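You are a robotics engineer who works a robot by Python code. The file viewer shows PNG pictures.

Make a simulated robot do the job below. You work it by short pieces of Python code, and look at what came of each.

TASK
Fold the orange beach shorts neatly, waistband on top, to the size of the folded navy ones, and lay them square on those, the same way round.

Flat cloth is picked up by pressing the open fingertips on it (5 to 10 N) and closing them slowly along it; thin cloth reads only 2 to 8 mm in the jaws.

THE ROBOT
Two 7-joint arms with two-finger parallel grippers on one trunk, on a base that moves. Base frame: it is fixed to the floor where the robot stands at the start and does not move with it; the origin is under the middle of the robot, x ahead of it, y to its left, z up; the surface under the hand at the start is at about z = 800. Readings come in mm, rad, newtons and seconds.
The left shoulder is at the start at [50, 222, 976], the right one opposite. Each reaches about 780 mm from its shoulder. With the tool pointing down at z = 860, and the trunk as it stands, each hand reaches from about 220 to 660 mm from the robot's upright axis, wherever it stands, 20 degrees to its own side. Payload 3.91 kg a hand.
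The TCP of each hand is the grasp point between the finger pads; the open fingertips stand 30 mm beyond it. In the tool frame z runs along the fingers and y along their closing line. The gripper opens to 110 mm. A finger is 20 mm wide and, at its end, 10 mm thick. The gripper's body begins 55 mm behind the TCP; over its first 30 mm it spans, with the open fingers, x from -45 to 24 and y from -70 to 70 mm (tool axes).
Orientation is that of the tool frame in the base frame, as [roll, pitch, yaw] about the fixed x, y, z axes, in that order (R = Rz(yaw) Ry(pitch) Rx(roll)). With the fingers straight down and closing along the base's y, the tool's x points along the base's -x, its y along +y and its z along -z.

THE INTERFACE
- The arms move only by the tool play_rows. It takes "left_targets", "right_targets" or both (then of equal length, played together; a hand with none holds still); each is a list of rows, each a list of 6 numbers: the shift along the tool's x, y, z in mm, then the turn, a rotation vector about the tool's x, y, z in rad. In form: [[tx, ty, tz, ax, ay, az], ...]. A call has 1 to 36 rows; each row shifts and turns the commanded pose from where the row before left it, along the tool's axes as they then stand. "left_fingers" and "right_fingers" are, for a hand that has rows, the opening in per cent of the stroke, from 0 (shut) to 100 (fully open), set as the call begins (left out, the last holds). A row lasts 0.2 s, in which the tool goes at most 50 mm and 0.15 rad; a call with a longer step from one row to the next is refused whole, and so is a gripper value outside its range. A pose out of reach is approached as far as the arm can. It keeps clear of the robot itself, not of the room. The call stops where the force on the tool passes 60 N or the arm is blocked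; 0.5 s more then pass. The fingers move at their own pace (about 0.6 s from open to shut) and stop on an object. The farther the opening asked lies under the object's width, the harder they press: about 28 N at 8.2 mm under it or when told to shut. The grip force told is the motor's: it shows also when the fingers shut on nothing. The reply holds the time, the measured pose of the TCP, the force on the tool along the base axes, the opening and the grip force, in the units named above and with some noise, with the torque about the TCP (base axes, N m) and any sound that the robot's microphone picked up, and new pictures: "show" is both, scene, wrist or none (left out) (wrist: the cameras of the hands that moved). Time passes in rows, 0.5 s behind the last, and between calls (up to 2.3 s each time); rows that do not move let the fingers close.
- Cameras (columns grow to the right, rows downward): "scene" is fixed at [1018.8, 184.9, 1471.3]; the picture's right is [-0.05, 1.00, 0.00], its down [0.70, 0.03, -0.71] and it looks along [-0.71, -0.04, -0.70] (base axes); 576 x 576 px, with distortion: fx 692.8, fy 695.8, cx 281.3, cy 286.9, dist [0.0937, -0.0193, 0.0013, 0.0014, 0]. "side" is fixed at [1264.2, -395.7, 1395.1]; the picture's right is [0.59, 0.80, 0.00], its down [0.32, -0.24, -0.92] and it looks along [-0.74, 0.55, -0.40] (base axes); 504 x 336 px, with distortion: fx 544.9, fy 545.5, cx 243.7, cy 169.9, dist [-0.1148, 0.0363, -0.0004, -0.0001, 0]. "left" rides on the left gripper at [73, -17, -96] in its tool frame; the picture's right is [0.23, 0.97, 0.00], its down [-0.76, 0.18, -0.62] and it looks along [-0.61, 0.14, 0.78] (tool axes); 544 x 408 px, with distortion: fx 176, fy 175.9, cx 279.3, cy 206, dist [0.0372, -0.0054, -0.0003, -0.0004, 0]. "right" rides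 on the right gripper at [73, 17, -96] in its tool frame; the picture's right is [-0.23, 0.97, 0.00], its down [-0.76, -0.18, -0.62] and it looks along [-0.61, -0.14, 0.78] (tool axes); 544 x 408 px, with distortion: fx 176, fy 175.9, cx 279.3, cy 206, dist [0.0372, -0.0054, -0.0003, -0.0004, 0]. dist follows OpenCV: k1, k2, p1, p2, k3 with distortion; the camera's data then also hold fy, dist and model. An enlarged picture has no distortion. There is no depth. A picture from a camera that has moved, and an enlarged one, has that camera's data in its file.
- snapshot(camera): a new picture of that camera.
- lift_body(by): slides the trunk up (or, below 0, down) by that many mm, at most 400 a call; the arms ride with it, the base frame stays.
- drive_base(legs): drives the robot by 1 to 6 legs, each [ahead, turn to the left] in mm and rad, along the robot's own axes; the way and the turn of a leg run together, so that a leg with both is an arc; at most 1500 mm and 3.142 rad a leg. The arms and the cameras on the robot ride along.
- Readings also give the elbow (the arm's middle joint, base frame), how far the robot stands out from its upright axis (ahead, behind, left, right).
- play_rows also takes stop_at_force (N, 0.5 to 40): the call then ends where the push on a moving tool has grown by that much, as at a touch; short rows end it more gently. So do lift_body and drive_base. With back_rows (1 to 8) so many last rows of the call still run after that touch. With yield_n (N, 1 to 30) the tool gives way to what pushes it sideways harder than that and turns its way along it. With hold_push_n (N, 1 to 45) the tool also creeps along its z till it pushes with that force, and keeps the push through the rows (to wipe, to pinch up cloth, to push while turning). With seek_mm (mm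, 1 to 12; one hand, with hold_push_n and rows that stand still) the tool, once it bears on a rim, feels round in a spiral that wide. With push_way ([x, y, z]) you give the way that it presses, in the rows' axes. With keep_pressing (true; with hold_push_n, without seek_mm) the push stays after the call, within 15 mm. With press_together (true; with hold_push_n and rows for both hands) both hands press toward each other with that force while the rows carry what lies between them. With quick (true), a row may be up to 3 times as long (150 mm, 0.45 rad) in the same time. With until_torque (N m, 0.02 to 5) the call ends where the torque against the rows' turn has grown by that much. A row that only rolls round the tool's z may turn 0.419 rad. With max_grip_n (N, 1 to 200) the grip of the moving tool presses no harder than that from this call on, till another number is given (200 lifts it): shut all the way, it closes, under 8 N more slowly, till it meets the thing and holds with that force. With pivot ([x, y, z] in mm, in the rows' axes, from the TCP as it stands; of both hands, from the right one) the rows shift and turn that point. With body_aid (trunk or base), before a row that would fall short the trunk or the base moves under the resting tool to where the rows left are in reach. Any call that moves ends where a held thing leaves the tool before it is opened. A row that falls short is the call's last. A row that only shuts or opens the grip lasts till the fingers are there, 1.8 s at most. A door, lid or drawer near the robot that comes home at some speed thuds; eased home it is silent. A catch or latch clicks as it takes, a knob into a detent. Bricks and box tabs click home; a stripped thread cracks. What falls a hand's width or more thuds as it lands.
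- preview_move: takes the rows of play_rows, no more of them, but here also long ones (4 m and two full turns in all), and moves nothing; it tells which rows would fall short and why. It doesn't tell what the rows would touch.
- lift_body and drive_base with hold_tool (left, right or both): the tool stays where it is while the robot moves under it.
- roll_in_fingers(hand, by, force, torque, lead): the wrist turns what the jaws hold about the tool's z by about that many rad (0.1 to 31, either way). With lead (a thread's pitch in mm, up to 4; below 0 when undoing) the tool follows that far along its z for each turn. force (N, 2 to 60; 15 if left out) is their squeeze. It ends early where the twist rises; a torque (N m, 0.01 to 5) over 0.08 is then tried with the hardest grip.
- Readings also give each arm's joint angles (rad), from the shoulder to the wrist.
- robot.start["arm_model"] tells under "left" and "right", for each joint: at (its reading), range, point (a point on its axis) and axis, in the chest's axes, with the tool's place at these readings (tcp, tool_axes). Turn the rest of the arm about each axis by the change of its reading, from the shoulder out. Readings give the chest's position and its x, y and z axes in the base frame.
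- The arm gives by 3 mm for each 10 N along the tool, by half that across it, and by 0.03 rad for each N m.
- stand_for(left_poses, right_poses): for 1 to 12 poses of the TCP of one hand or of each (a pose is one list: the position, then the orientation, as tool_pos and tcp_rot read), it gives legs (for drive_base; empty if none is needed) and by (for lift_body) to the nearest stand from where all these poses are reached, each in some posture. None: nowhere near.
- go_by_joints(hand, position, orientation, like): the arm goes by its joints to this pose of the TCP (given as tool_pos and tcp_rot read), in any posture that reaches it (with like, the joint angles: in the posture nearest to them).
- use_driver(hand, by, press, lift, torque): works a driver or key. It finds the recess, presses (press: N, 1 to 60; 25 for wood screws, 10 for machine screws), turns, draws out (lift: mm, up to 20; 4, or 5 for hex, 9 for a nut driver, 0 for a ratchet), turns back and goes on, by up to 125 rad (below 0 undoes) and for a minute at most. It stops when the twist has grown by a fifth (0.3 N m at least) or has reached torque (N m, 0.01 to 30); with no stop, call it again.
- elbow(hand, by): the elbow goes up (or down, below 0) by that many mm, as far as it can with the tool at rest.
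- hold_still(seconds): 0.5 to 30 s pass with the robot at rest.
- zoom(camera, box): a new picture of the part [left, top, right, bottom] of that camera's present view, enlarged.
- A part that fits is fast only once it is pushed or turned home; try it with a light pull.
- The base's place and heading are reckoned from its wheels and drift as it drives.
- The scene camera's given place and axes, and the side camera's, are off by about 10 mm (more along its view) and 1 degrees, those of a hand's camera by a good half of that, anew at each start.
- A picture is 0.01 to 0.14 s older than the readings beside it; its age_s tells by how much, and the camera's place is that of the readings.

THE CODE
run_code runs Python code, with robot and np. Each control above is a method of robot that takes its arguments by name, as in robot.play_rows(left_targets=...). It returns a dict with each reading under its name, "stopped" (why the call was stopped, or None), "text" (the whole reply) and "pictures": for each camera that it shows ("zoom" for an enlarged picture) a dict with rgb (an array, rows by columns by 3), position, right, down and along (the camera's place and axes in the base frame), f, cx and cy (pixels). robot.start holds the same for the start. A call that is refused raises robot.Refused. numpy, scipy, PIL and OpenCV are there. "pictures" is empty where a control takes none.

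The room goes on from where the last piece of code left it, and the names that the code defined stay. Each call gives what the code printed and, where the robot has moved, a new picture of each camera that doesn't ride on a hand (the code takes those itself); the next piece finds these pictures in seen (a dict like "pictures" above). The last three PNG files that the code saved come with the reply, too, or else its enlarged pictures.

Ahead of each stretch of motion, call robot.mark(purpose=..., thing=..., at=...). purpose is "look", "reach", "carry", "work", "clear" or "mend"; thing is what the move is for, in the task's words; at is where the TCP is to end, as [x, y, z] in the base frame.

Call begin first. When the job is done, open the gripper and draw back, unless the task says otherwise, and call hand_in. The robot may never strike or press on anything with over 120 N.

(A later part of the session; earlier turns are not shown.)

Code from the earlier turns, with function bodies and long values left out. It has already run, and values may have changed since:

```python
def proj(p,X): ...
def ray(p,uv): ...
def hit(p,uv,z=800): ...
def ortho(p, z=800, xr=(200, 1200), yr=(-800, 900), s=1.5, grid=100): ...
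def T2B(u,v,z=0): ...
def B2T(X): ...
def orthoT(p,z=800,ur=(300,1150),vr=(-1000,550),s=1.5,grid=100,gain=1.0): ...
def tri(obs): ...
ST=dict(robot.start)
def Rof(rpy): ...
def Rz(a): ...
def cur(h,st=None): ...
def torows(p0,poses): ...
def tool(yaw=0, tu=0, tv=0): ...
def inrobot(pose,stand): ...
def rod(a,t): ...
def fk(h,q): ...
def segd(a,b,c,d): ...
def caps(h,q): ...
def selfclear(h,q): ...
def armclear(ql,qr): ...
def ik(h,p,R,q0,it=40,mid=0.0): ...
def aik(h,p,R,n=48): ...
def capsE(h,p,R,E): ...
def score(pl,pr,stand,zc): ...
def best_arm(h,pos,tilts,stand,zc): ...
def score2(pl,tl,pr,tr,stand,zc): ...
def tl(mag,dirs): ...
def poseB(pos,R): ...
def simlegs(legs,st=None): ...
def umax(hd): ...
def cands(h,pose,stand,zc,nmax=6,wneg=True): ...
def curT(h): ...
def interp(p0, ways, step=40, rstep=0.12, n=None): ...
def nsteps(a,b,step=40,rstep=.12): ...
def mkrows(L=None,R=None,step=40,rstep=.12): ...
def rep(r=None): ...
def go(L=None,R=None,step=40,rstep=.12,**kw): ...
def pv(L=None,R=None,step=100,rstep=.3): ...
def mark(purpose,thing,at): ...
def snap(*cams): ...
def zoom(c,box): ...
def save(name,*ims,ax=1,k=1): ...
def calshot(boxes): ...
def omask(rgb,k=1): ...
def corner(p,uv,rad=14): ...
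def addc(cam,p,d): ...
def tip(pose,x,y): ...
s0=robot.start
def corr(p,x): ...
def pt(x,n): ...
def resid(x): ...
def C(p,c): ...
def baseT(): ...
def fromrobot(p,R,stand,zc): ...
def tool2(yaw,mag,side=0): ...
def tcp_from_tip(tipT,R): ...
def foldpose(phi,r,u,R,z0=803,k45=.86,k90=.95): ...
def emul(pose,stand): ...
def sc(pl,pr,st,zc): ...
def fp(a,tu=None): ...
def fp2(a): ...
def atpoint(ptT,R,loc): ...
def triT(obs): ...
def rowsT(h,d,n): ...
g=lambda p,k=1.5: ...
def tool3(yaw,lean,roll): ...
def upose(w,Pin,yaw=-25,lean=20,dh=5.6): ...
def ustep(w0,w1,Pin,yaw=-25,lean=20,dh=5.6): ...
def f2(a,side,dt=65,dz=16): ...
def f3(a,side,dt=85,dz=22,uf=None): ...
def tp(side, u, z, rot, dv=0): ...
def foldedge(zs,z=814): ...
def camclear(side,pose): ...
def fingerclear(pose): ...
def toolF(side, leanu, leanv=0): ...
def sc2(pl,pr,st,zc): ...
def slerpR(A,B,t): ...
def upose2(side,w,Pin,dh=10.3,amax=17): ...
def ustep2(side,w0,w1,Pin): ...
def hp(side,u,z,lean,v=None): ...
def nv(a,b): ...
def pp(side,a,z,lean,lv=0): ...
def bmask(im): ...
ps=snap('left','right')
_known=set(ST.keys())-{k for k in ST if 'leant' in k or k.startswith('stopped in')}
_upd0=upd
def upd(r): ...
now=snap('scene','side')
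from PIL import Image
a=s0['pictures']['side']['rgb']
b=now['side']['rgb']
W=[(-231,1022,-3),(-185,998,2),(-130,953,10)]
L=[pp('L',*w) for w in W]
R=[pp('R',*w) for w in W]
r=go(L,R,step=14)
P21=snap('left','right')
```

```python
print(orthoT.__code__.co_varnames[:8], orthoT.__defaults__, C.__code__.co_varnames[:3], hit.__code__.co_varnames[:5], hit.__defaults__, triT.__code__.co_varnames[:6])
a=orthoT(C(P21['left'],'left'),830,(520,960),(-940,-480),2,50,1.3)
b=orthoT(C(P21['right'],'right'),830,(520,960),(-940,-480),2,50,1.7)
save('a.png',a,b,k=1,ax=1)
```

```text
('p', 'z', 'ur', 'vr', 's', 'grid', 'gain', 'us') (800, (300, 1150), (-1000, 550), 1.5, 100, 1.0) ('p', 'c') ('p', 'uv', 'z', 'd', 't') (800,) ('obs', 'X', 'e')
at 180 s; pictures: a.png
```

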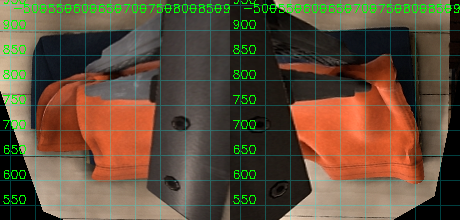

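```python
a=orthoT(C(P21['left'],'left'),830,(520,960),(-940,-480),0.55,50,1.3)
b=orthoT(C(P21['right'],'right'),830,(520,960),(-940,-480),0.55,50,1.7)
save('a.png',a,b,k=1,ax=1)
```

```text
at 180 s; pictures: a.png
```

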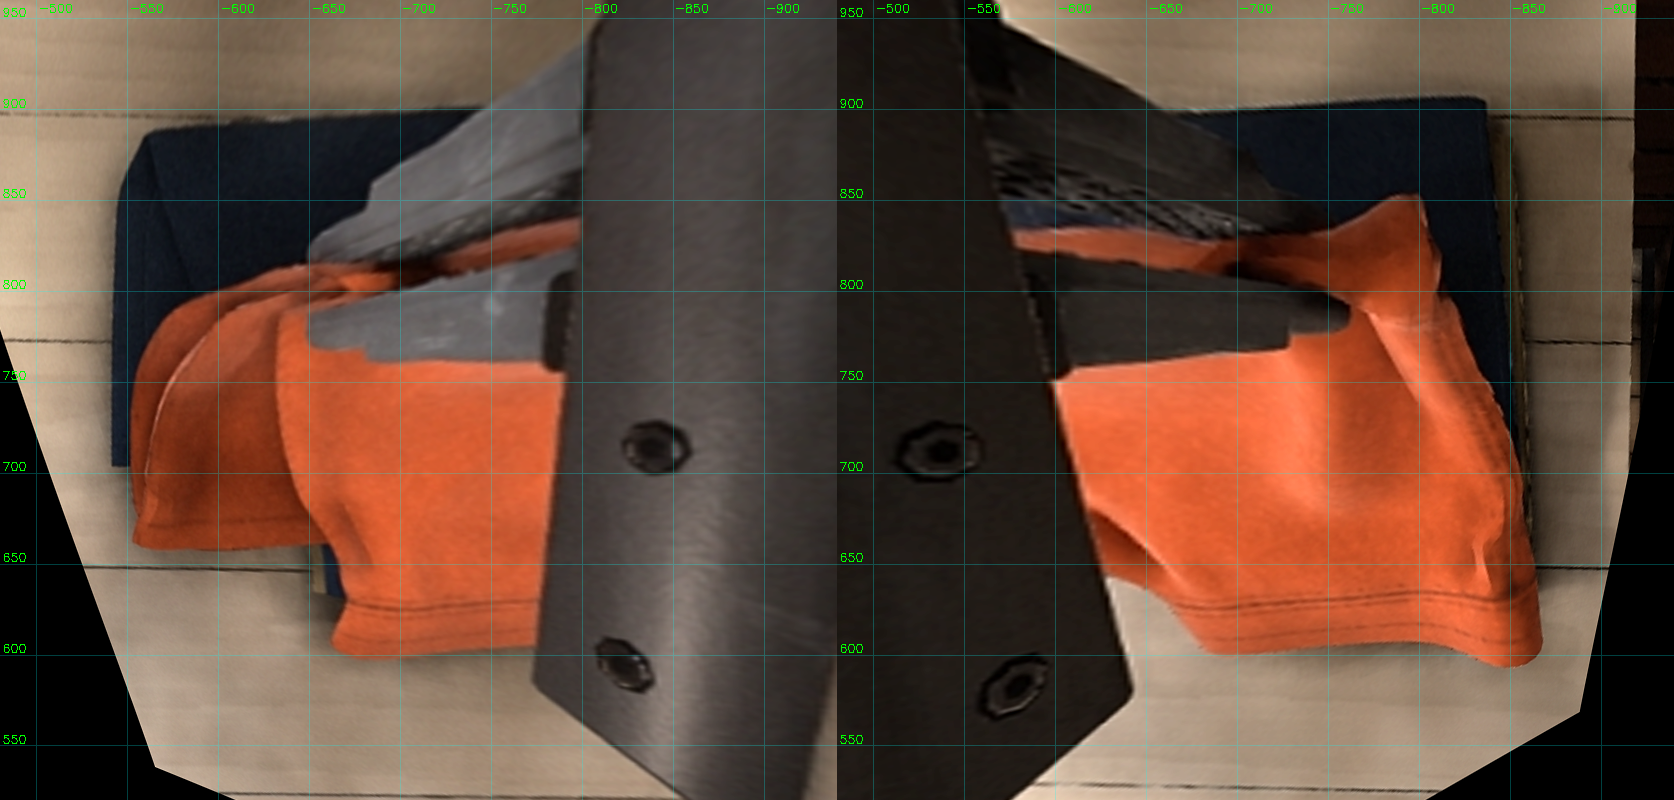

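```python
W=[(-98,943,14),(-62,900,18),(-38,864,21),(-30,854,22)]
L=[pp('L',*w) for w in W]; R=[pp('R',*w) for w in W]
print(pv(L,R))
```

```text
every row is in reach
None
at 180 s; pictures: scene, side
```

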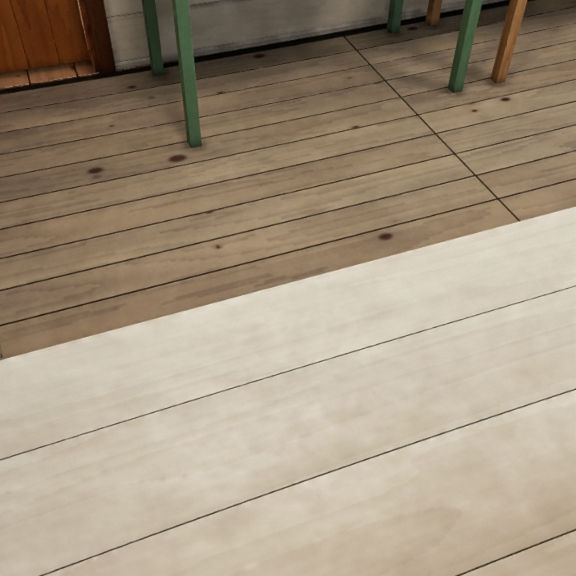

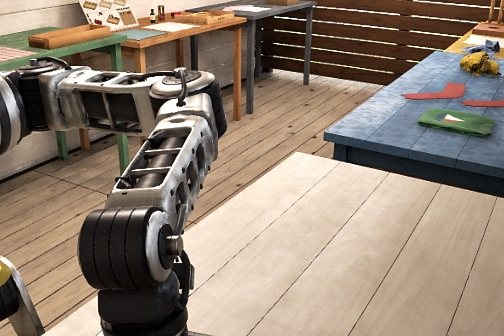

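```python
r=go(L[:3],R[:3],step=12)
P22=snap('left','right')
save('b.png', g(P22['left'],1.3), g(P22['right'],1.6), k=2, ax=0)
a=orthoT(C(P22['left'],'left'),832,(520,960),(-940,-480),0.55,50,1.3)
b=orthoT(C(P22['right'],'right'),832,(520,960),(-940,-480),0.55,50,1.7)
save('a.png',a,b,k=1,ax=1)
print('elbow R',B2T(ST['right_elbow']))
```

```text
stopped: None | clock 183.1
left [ 840.2 -598.5  893.1] lean u,v [20.7  1.3] y-axis [0.93 0.07 0.35] F [-0.7, -1.3, 0.4] w 8.0 g 15.3 q [1.513, -0.044, -1.836, 0.822, 1.375, -1.161, -0.447]
right [ 854.8 -805.1  892.5] lean u,v [21.2  1.5] y-axis [-0.93 -0.07 -0.36] F [-0.6, 0.1, -1.4] w 10.1 g 15.7 q [1.651, 0.415, -2.11, 1.0, 1.768, -0.848, -1.159]
base (233, -546, -5) chest z 1156.2
elbow R [ 529.88893445 -899.83172157 1169.        ]
at 184 s; pictures: scene, side, b.png, a.png
```

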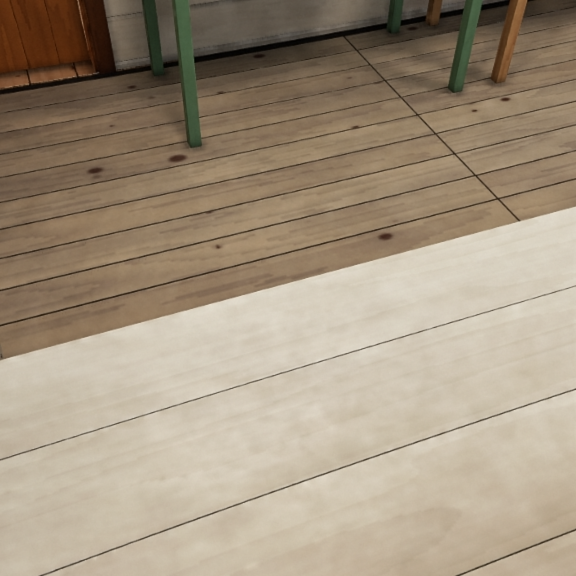

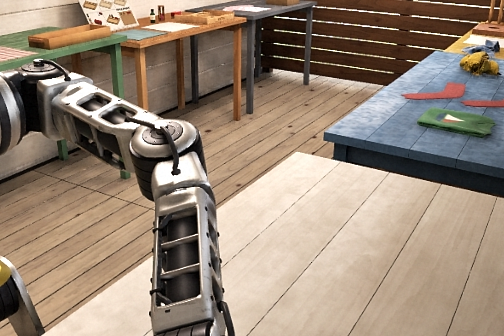

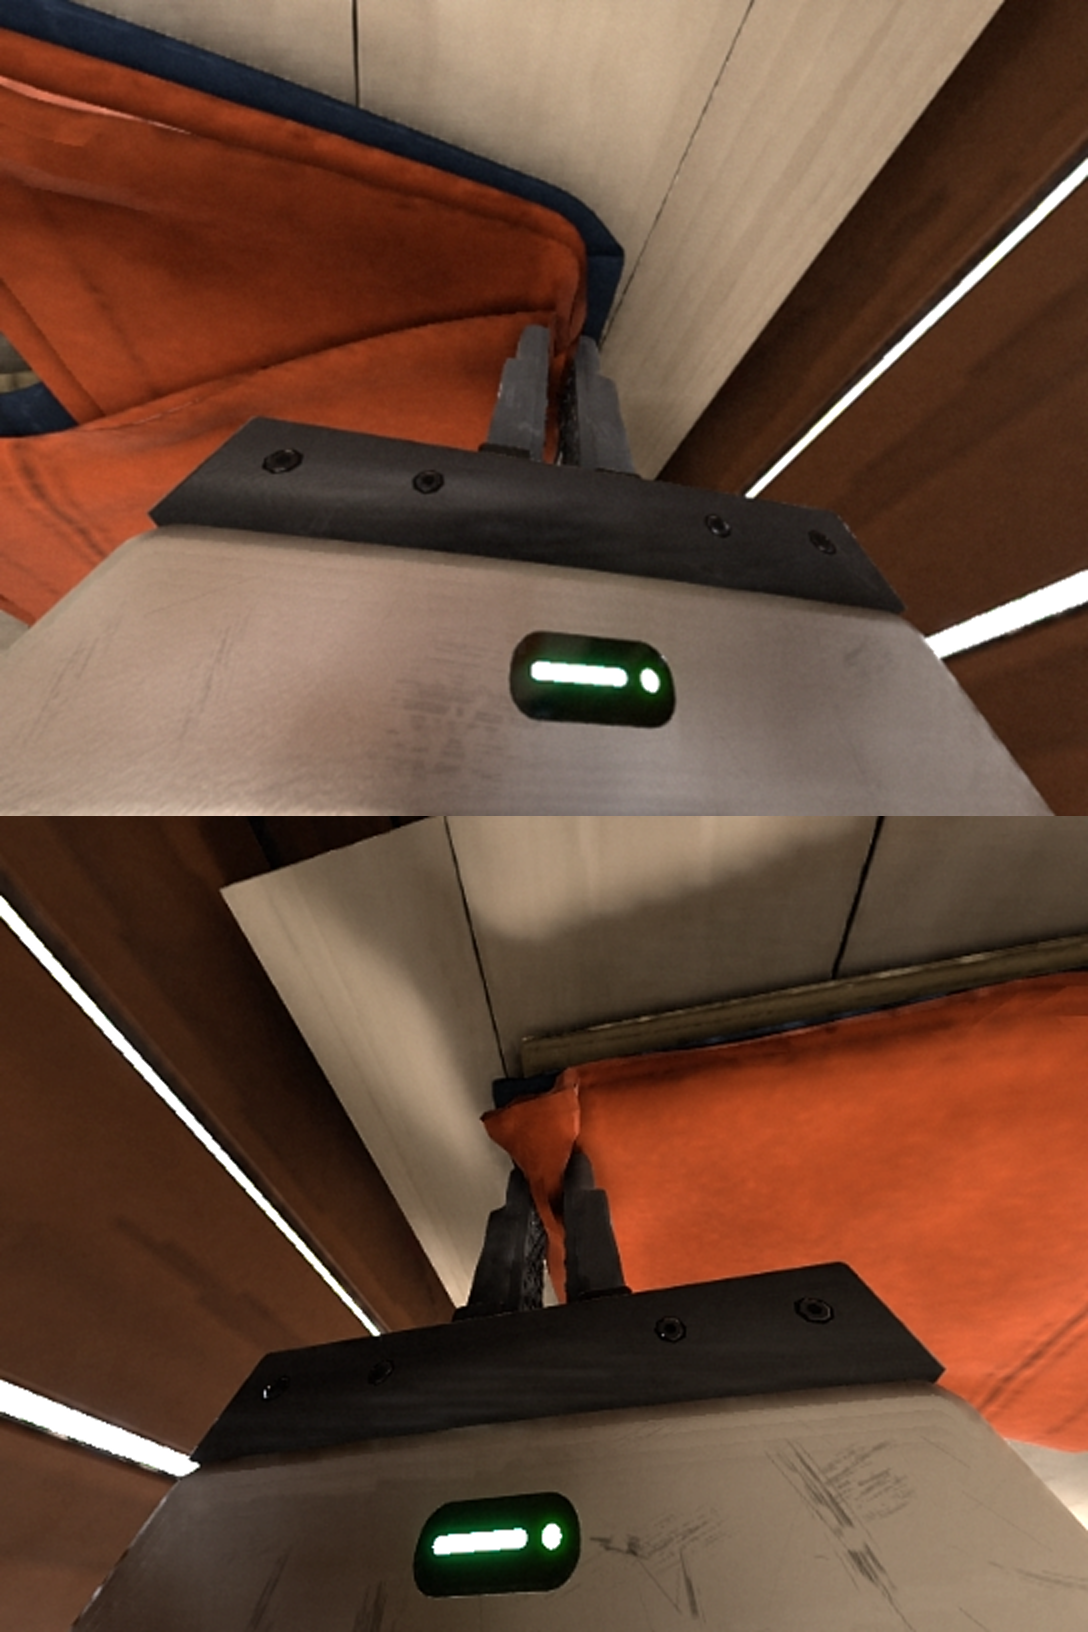

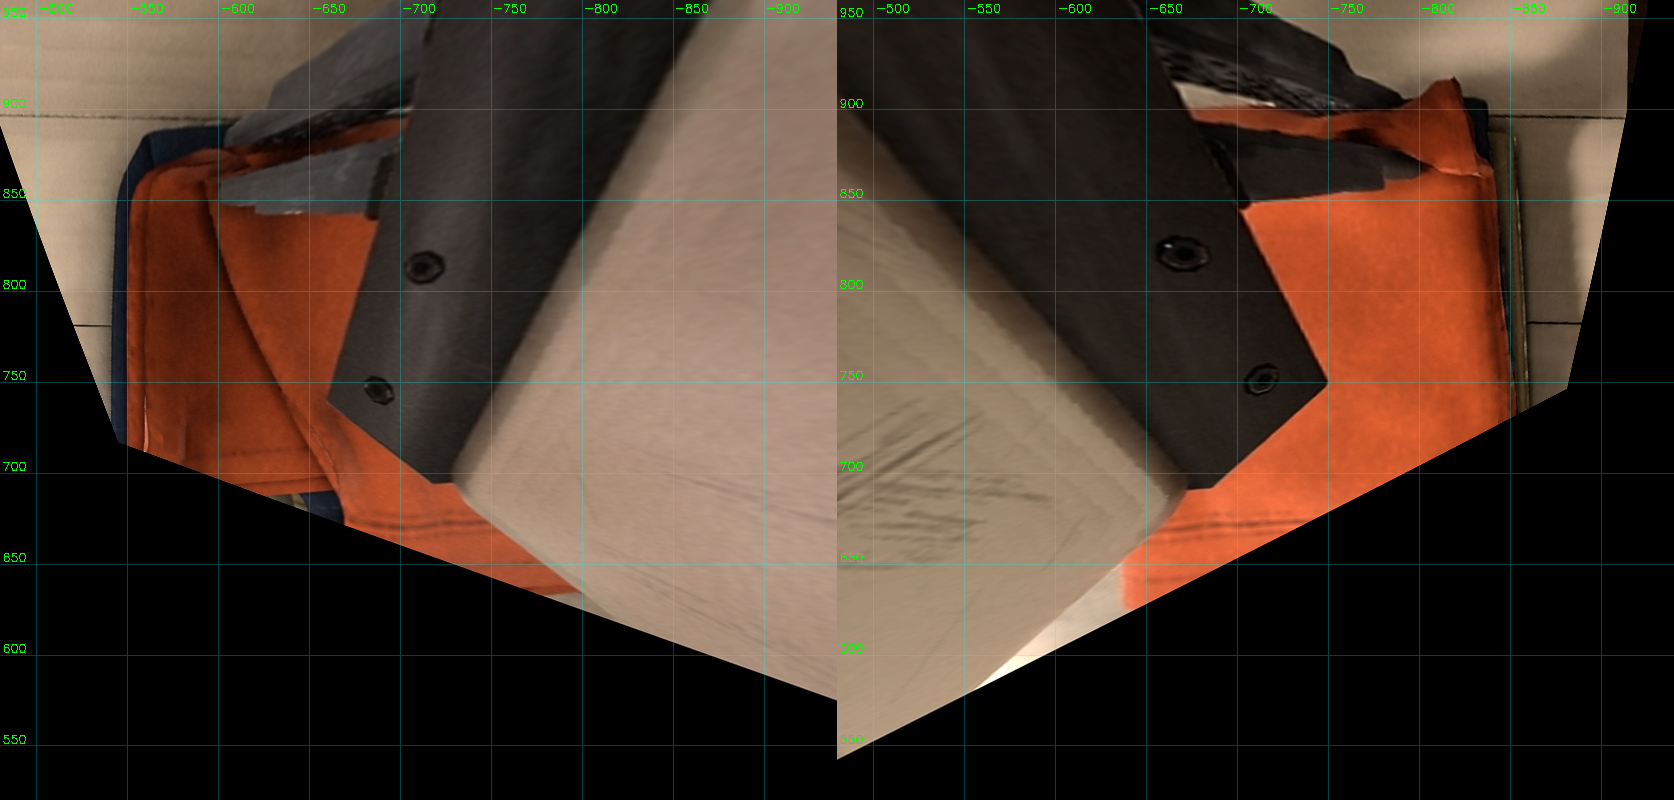

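```python
for W in ([(-31,853,23)],[(-31,853,23),(-19,859,26)],[(-31,853,23),(-19,859,26),(8,860,34)],[(-31,853,23),(-19,859,26),(12,860,40)]):
    L=[pp('L',*w) for w in W]; R=[pp('R',*w) for w in W]
    print(W); pv(L,R)
```

```text
[(-31, 853, 23)]
every row is in reach
[(-31, 853, 23), (-19, 859, 26)]
every row is in reach
[(-31, 853, 23), (-19, 859, 26), (8, 860, 34)]
every row is in reach
[(-31, 853, 23), (-19, 859, 26), (12, 860, 40)]
every row is in reach
at 184 s; pictures: scene, side
```

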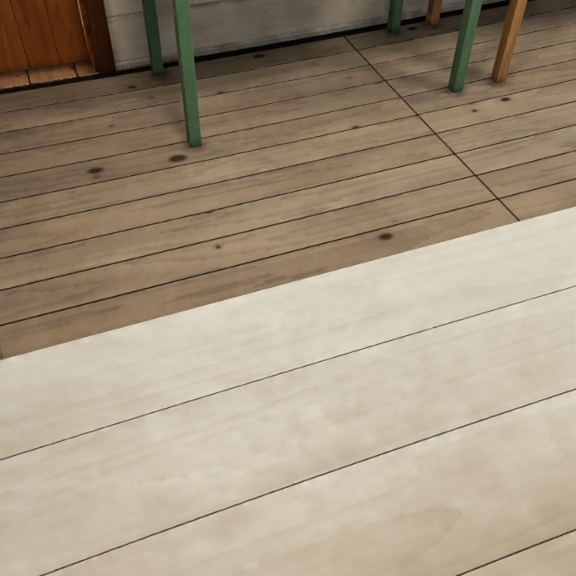

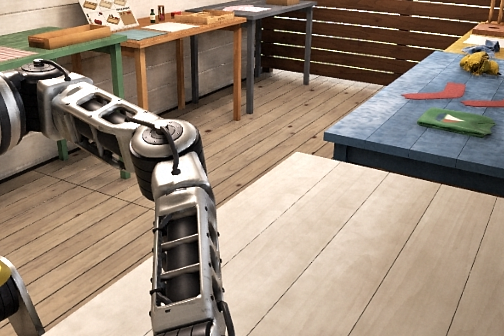

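```python
w=(-31,855,23)
r=go([pp('L',*w)],[pp('R',*w)],step=12)
mark('clear','orange beach shorts',pp('R',-17,861,26)[0])
w=(-17,861,26)
r=go([pp('L',*w)],[pp('R',*w)],step=10,left_fingers=36,right_fingers=36)
P23=snap('left','right')
save('b.png', g(P23['left'],1.4), g(P23['right'],1.7), k=2, ax=0)
a=orthoT(C(P23['left'],'left'),835,(620,960),(-940,-480),0.55,50,1.4)
b=orthoT(C(P23['right'],'right'),835,(620,960),(-940,-480),0.55,50,1.7)
save('a.png',a,b,k=1,ax=1)
```

```text
stopped: None | clock 184.8
left [ 846.7 -599.2  883.5] lean u,v [23.2  1.9] y-axis [0.92 0.07 0.4 ] F [-2.8, -2.7, 1.2] w 8.0 g 15.3 q [1.492, -0.063, -1.857, 0.792, 1.332, -1.124, -0.428]
right [ 862.7 -804.9  883. ] lean u,v [22.6  1.8] y-axis [-0.92 -0.07 -0.39] F [-1.3, 0.8, 0.0] w 10.1 g 15.8 q [1.616, 0.396, -2.098, 0.949, 1.761, -0.817, -1.176]
base (233, -546, -5) chest z 1156.2
stopped: None | clock 186.5
left [ 859.2 -597.5  886.4] lean u,v [25.9  1.7] y-axis [0.9  0.07 0.44] F [-0.8, -0.8, -0.2] w 39.9 g 0.0 q [1.491, -0.068, -1.862, 0.766, 1.3, -1.091, -0.426]
right [ 874.  -803.5  887.3] lean u,v [25.9  1.6] y-axis [-0.9  -0.06 -0.44] F [-0.1, 1.4, 1.4] w 39.2 g 0.0 q [1.614, 0.389, -2.098, 0.942, 1.723, -0.768, -1.141]
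base (233, -546, -5) chest z 1156.2
at 187 s; pictures: scene, side, b.png, a.png
```

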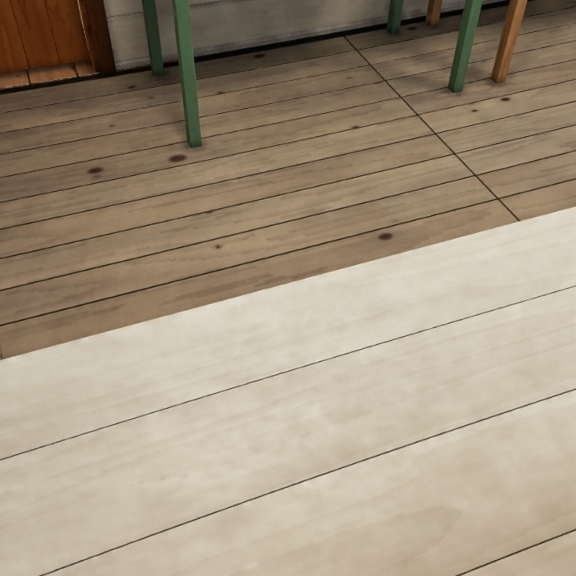

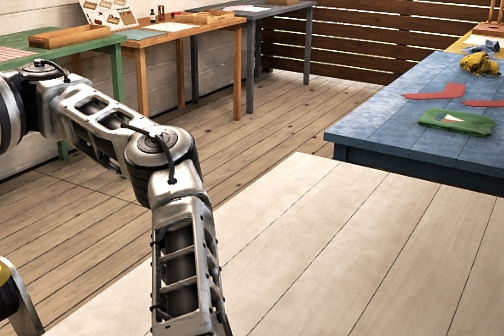

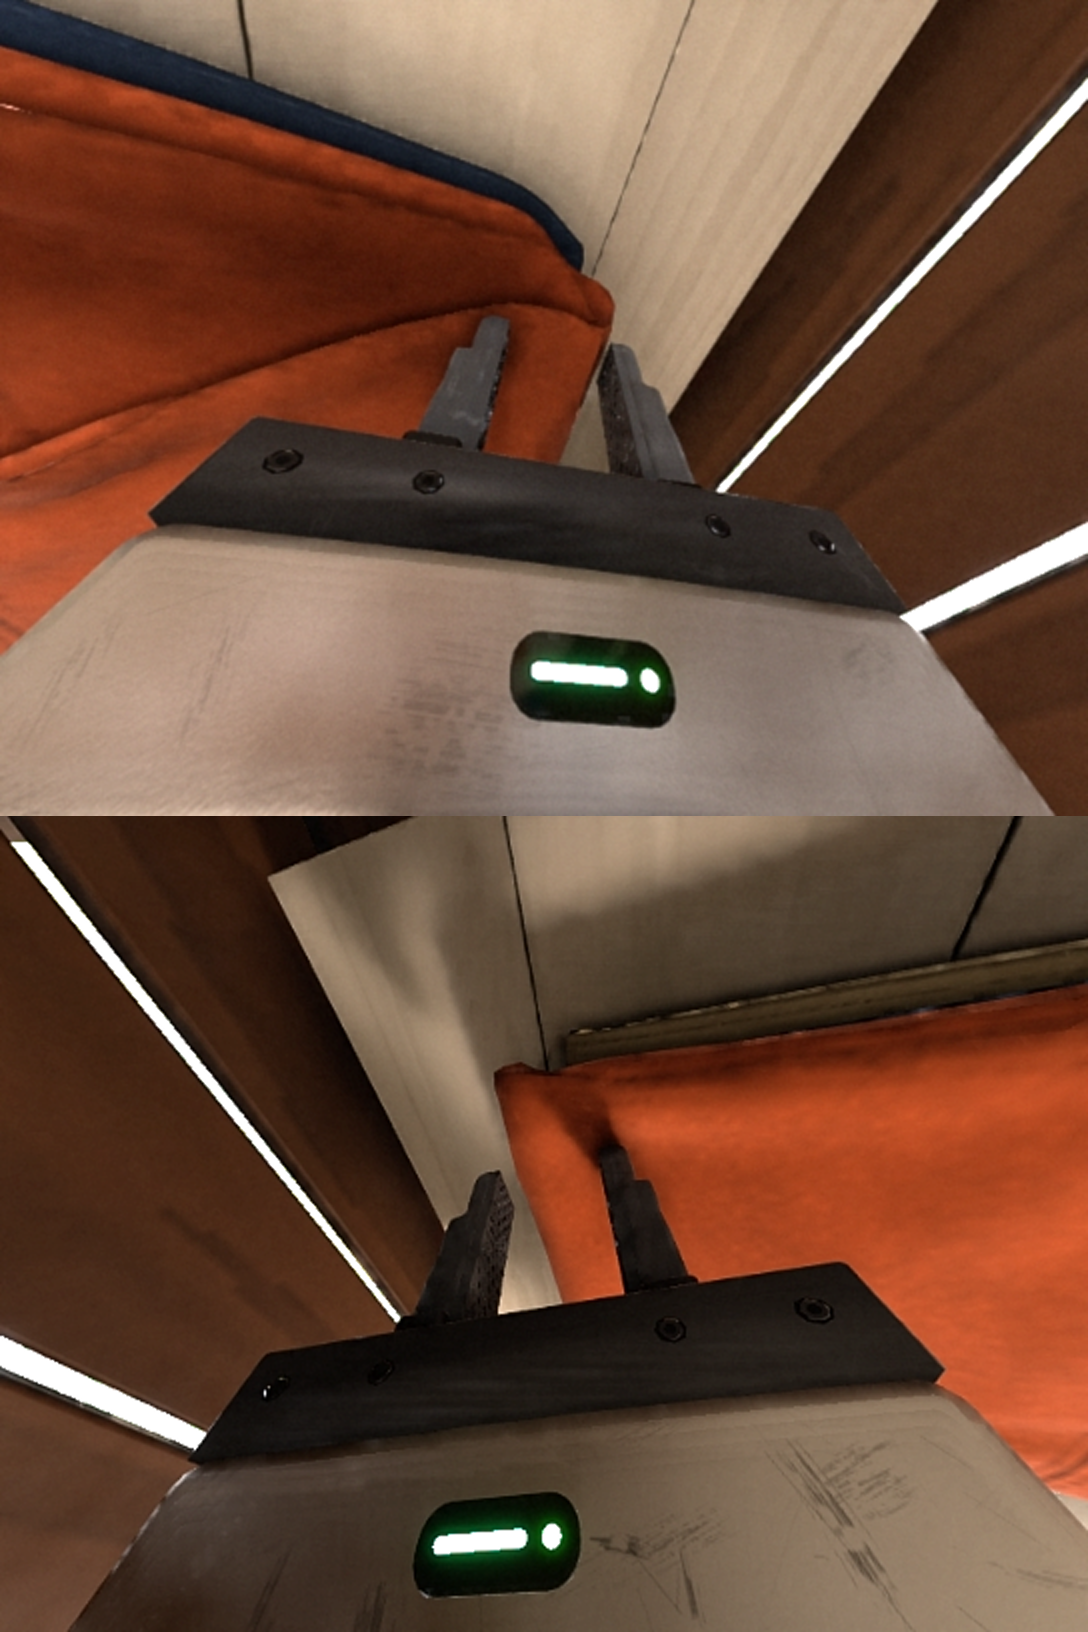

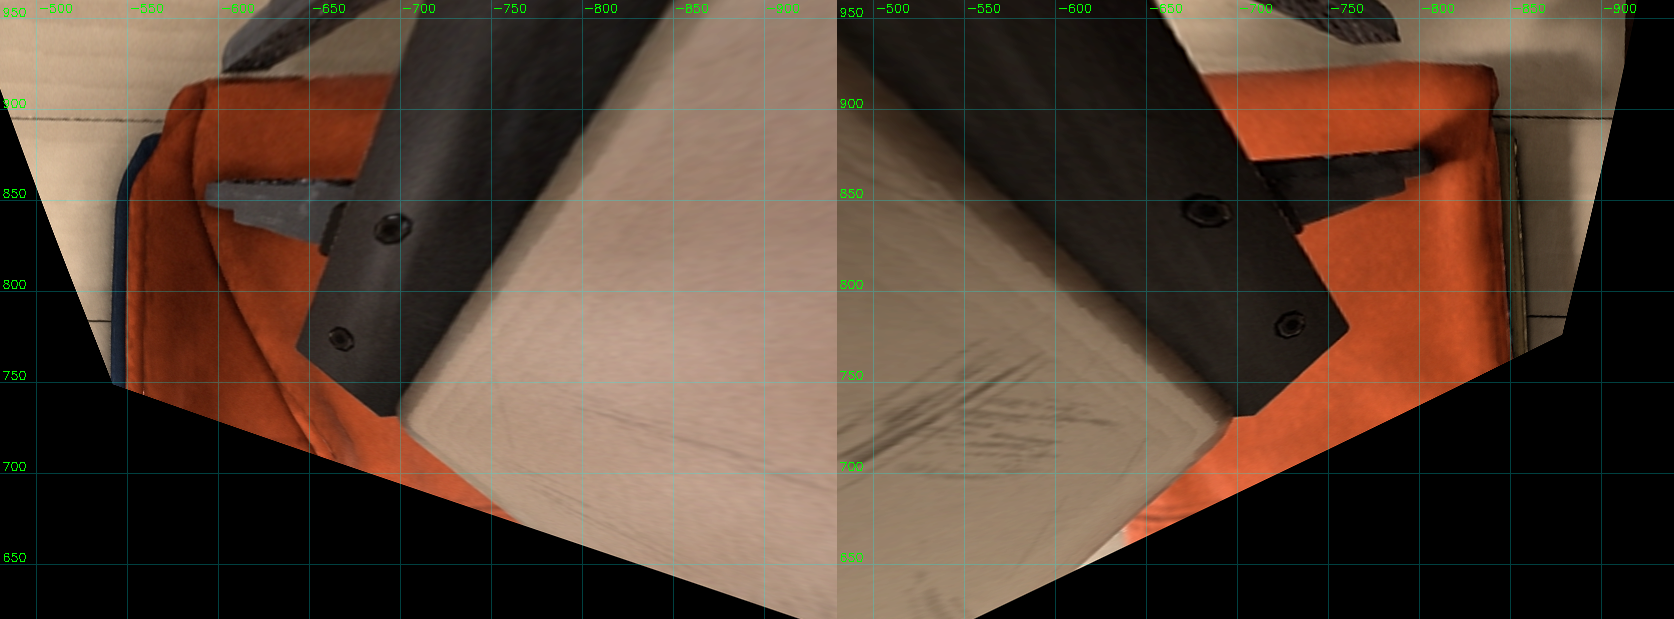

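```python
W=[(-30,900,22),(-130,1040,0)]
L=[pp('L',*w) for w in W]; R=[pp('R',*w) for w in W]
pv(L,R)
mark('clear','orange beach shorts',R[-1][0])
r=go(L[:1],R[:1],step=20) if False else None
r=go(L,R,step=28,left_fingers=36,right_fingers=36)
P24=snap('left','right')
save('b.png', g(P24['left'],1.3), g(P24['right'],1.6), k=2, ax=0)
a=orthoT(C(P24['left'],'left'),838,(560,960),(-940,-480),0.55,50,1.3)
b=orthoT(C(P24['right'],'right'),838,(560,960),(-940,-480),0.55,50,1.7)
save('a.png',a,b,k=1,ax=1)
print('elbow R',B2T(ST['right_elbow']))
```

```text
every row is in reach
stopped: None | clock 189.1
left [ 759.3 -607.1 1069.4] lean u,v [0.2 0. ] y-axis [1.   0.08 0.  ] F [0.7, 0.4, -0.6] w 39.9 g 0.0 q [1.798, -0.014, -1.604, 0.888, 1.766, -1.684, -0.496]
right [ 775.2 -811.6 1069.4] lean u,v [0.2 0.1] y-axis [-1.   -0.08 -0.  ] F [0.8, 0.4, -0.7] w 39.2 g 0.1 q [1.986, 0.469, -2.021, 1.065, 2.014, -1.538, -1.23]
base (233, -546, -5) chest z 1156.7
elbow R [ 503.00866254 -912.36411887 1259.        ]
at 189 s; pictures: scene, side, b.png, a.png
```

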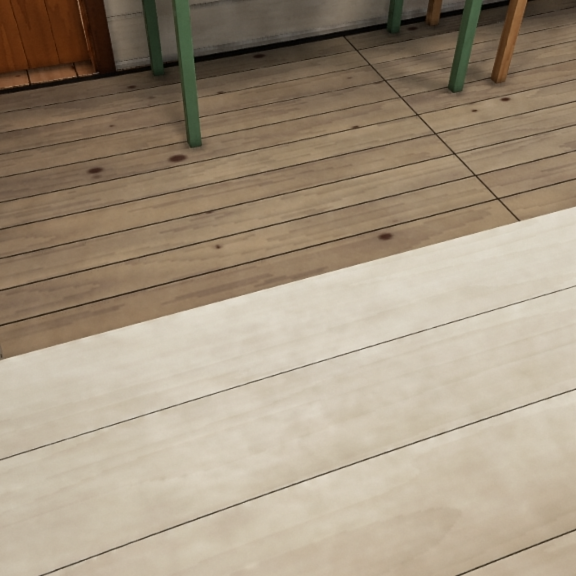

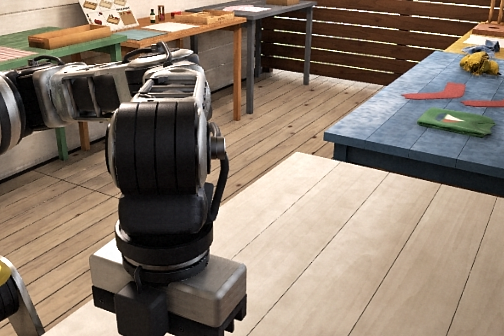

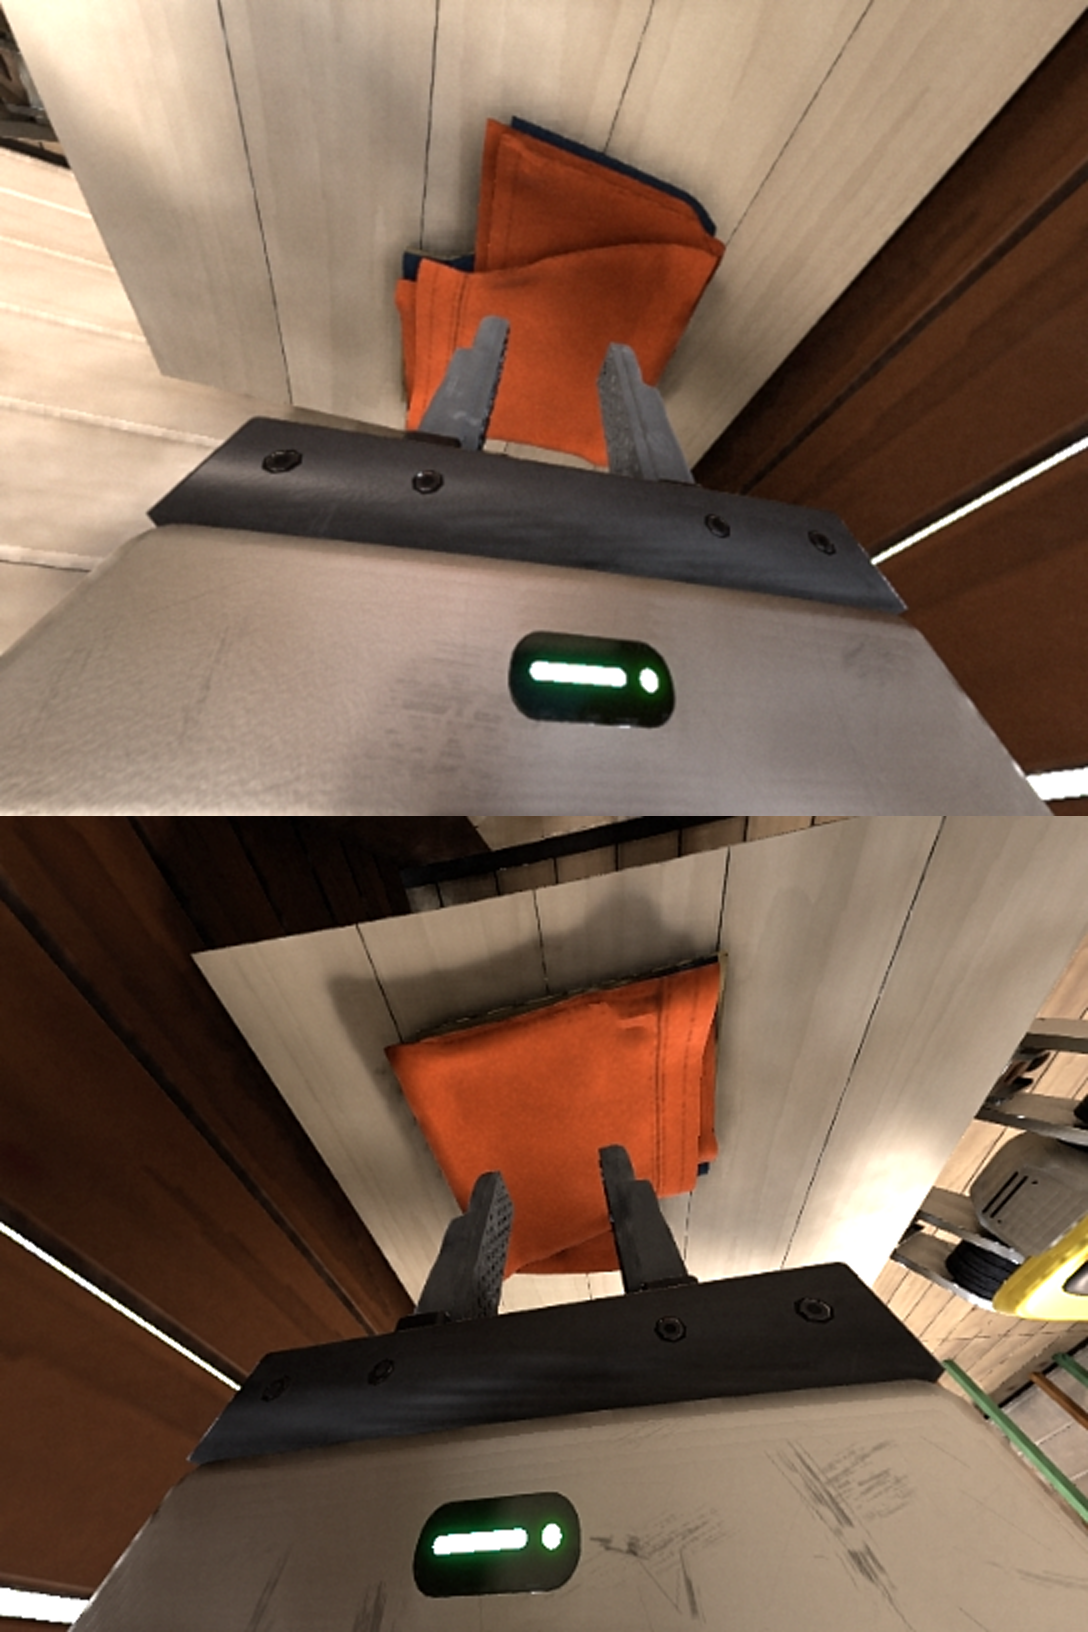

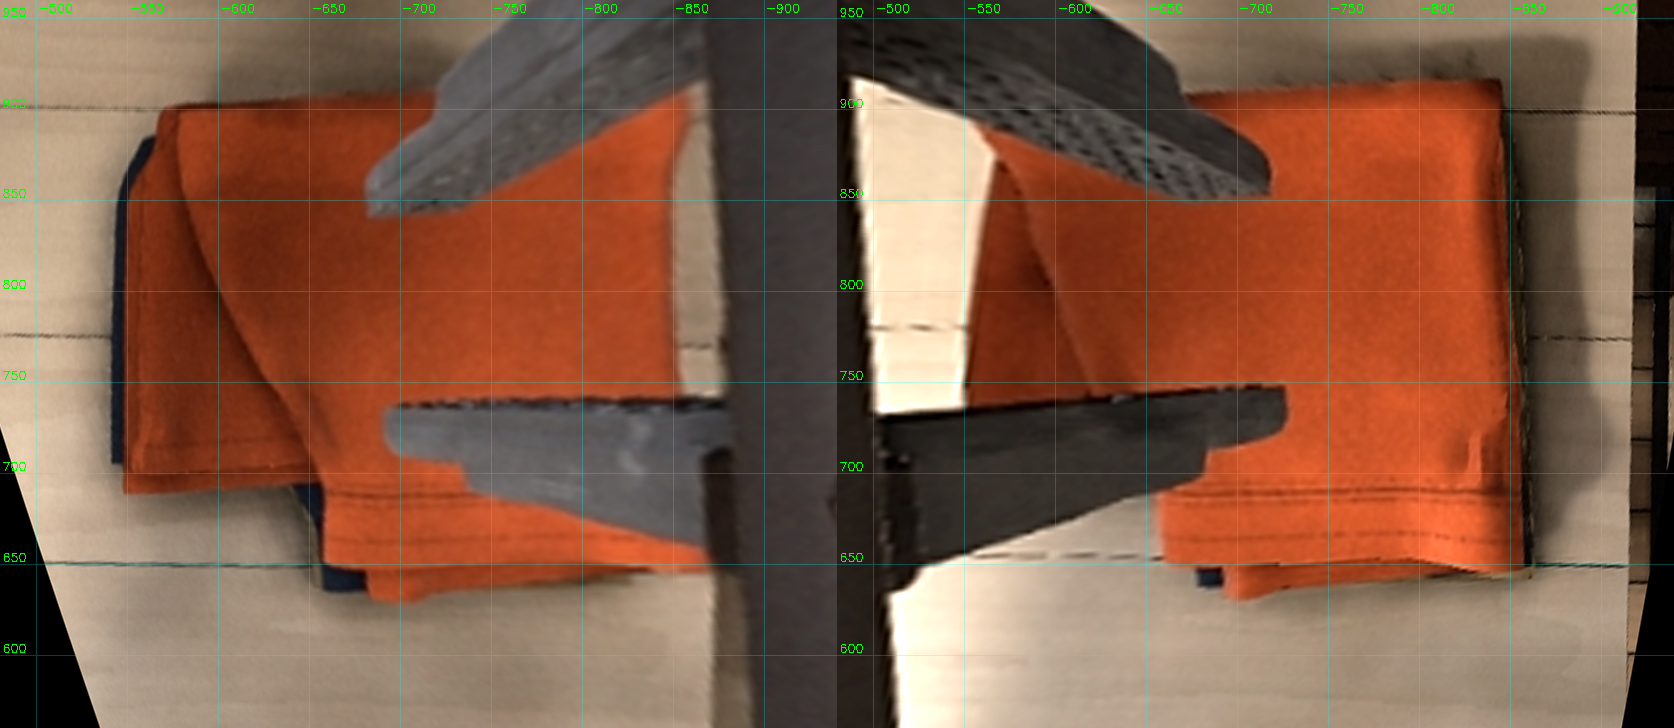

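```python
zl=zoom('left',[180,45,380,245]); zr=zoom('right',[180,55,380,255])
print(type(zl), zl.keys() if isinstance(zl,dict) else '')
save('a.png', g(zl,1.35), k=2)
save('b.png', g(zr,1.6), k=2)
zw=zoom('left',[185,110,265,190])
save('c.png', g(zw,1.35), k=2)
```

```text
<class 'dict'> dict_keys(['position', 'right', 'down', 'along', 'f', 'cx', 'cy', 'age_s', 'rgb'])
at 189 s; pictures: a.png, b.png, c.png
```

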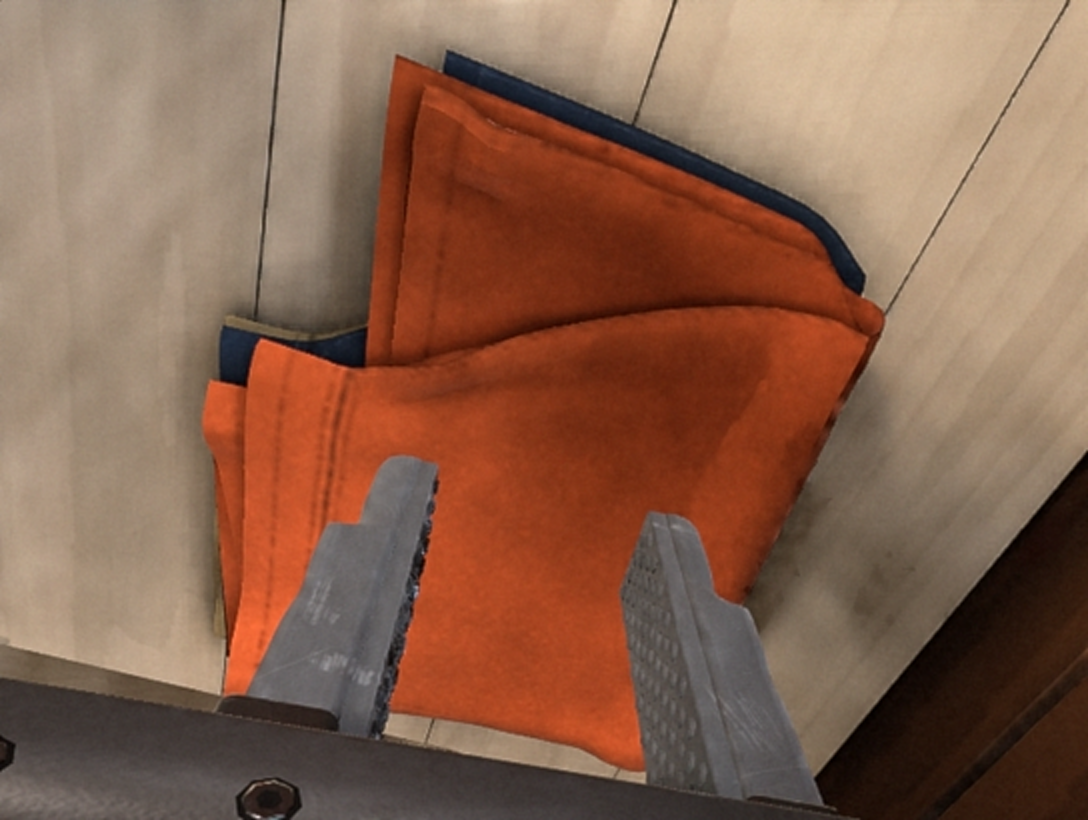

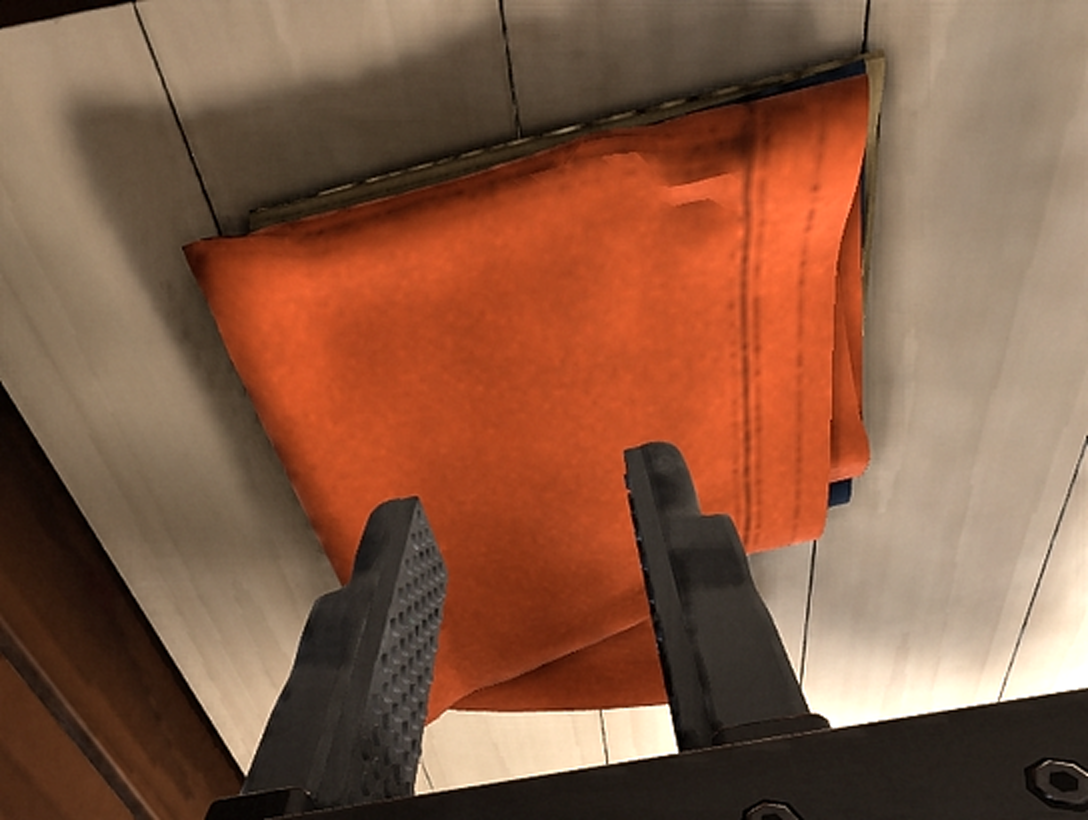

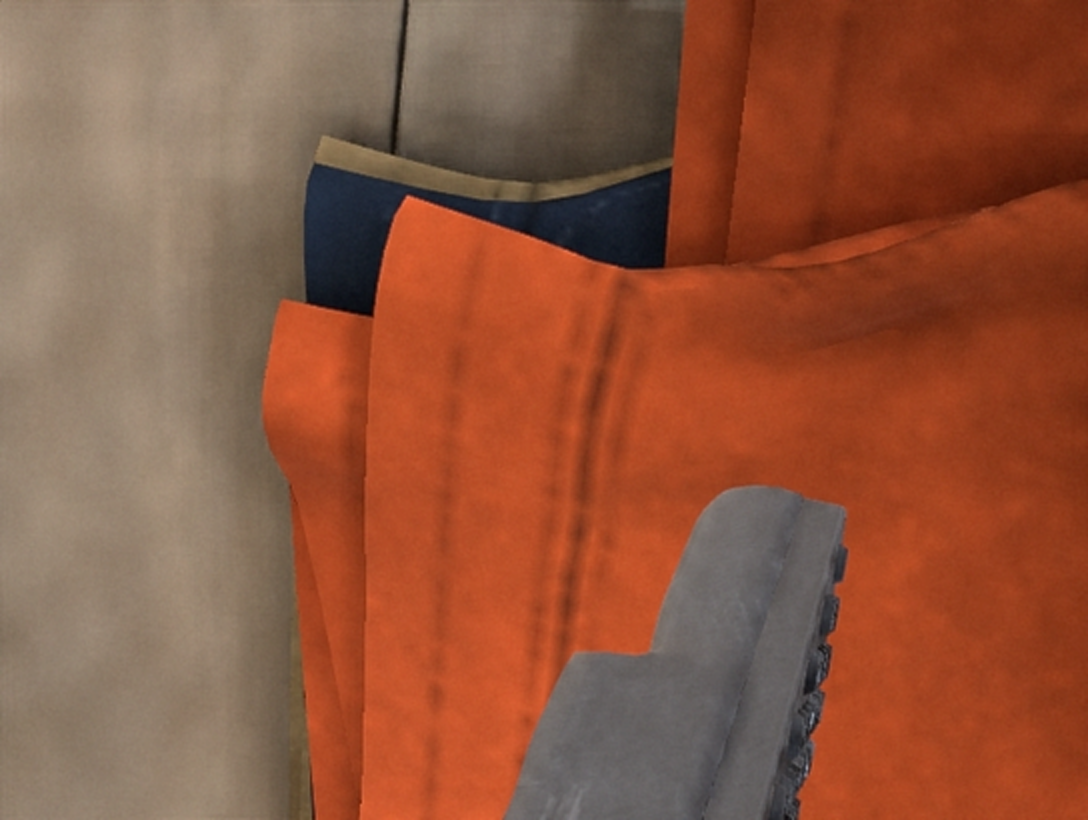

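```python
cl=C(zl,'left'); cr=C(zr,'right')
def two(nm,a,b):
    try:
        print(nm, triT([(cl,np.array(a)/2),(cr,np.array(b)/2)]))
    except Exception as e: print(nm,'err',e)
two('waistband top left corner',(258,341),(823,538))
two('inner waistband left corner',(208,381),(867,472))
two('navy waist left corner',(222,325),(850,502))
two('waistband right corner',(226,694),(866,76))
def h(nm,c,px,z): print(nm,np.round(B2T(hit(c,np.array(px)/2,z)),0))
h('orange far right',cr,(184,246),840)
h('orange far left',cl,(882,318),840)
h('orange hem corner low',cl,(396,55),828)
h('orange hem corner up',cl,(426,86),833)
h('navy hem corner',cl,(447,50),822)
h('orange near right',cr,(866,76),838)
h('navy near right',cr,(865,60),828)
h('navy far left',cl,(865,280),826)
```

```text
waistband top left corner (array([ 650., -660.,  840.]), [1.2, 1.2])
inner waistband left corner (array([ 627., -688.,  829.]), [1.1, 1.1])
navy waist left corner (array([ 630., -665.,  819.]), [0.5, 0.5])
waistband right corner (array([ 653., -858.,  852.]), [0.1, 0.1])
orange far right [[ 914. -844.  840.]]
orange far left [[ 899. -570.  840.]]
orange hem corner low [[ 688. -548.  828.]]
orange hem corner up [[ 700. -553.  833.]]
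navy hem corner [[ 704. -541.  822.]]
orange near right [[ 647. -856.  838.]]
navy near right [[ 645. -860.  828.]]
navy far left [[ 891. -561.  826.]]
at 189 s; pictures: none, as the robot has not moved
```

```python
(pl,Rl),(pr,Rr)=curT('left'),curT('right')
d=np.array([-110,25,15.])
L=[(pl+d,Rl)];R=[(pr+d,Rr)]
pv(L,R)
mark('clear','orange beach shorts',pr+d)
r=go(L,R,step=28,left_fingers=100,right_fingers=100,max_grip_n=200)
print('elbow R',B2T(ST['right_elbow']))
P25=snap('left','right')
a=orthoT(C(P25['left'],'left'),838,(560,960),(-940,-480),0.55,50,1.3)
b=orthoT(C(P25['right'],'right'),838,(560,960),(-940,-480),0.55,50,1.7)
save('a.png',a,b,k=1,ax=1)
save('b.png', g(P25['left'],1.3), g(P25['right'],1.6), k=2, ax=0)
```

```text
every row is in reach
stopped: None | clock 190.6
left [ 649.  -581.2 1085. ] lean u,v [0.3 0. ] y-axis [1.   0.08 0.01] F [0.5, 0.3, 0.1] w 109.9 g 0.0 q [1.857, 0.243, -1.543, 1.555, 1.843, -1.67, -0.073]
right [ 665.  -786.7 1084.3] lean u,v [0.4 0. ] y-axis [-1.   -0.08 -0.01] F [0.4, -1.8, 0.7] w 109.9 g 0.0 q [2.199, 0.716, -2.051, 1.688, 2.021, -1.484, -0.895]
base (233, -546, -5) chest z 1157.8
elbow R [ 441.1055651 -970.0009693 1289.       ]
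at 191 s; pictures: scene, side, a.png, b.png
```

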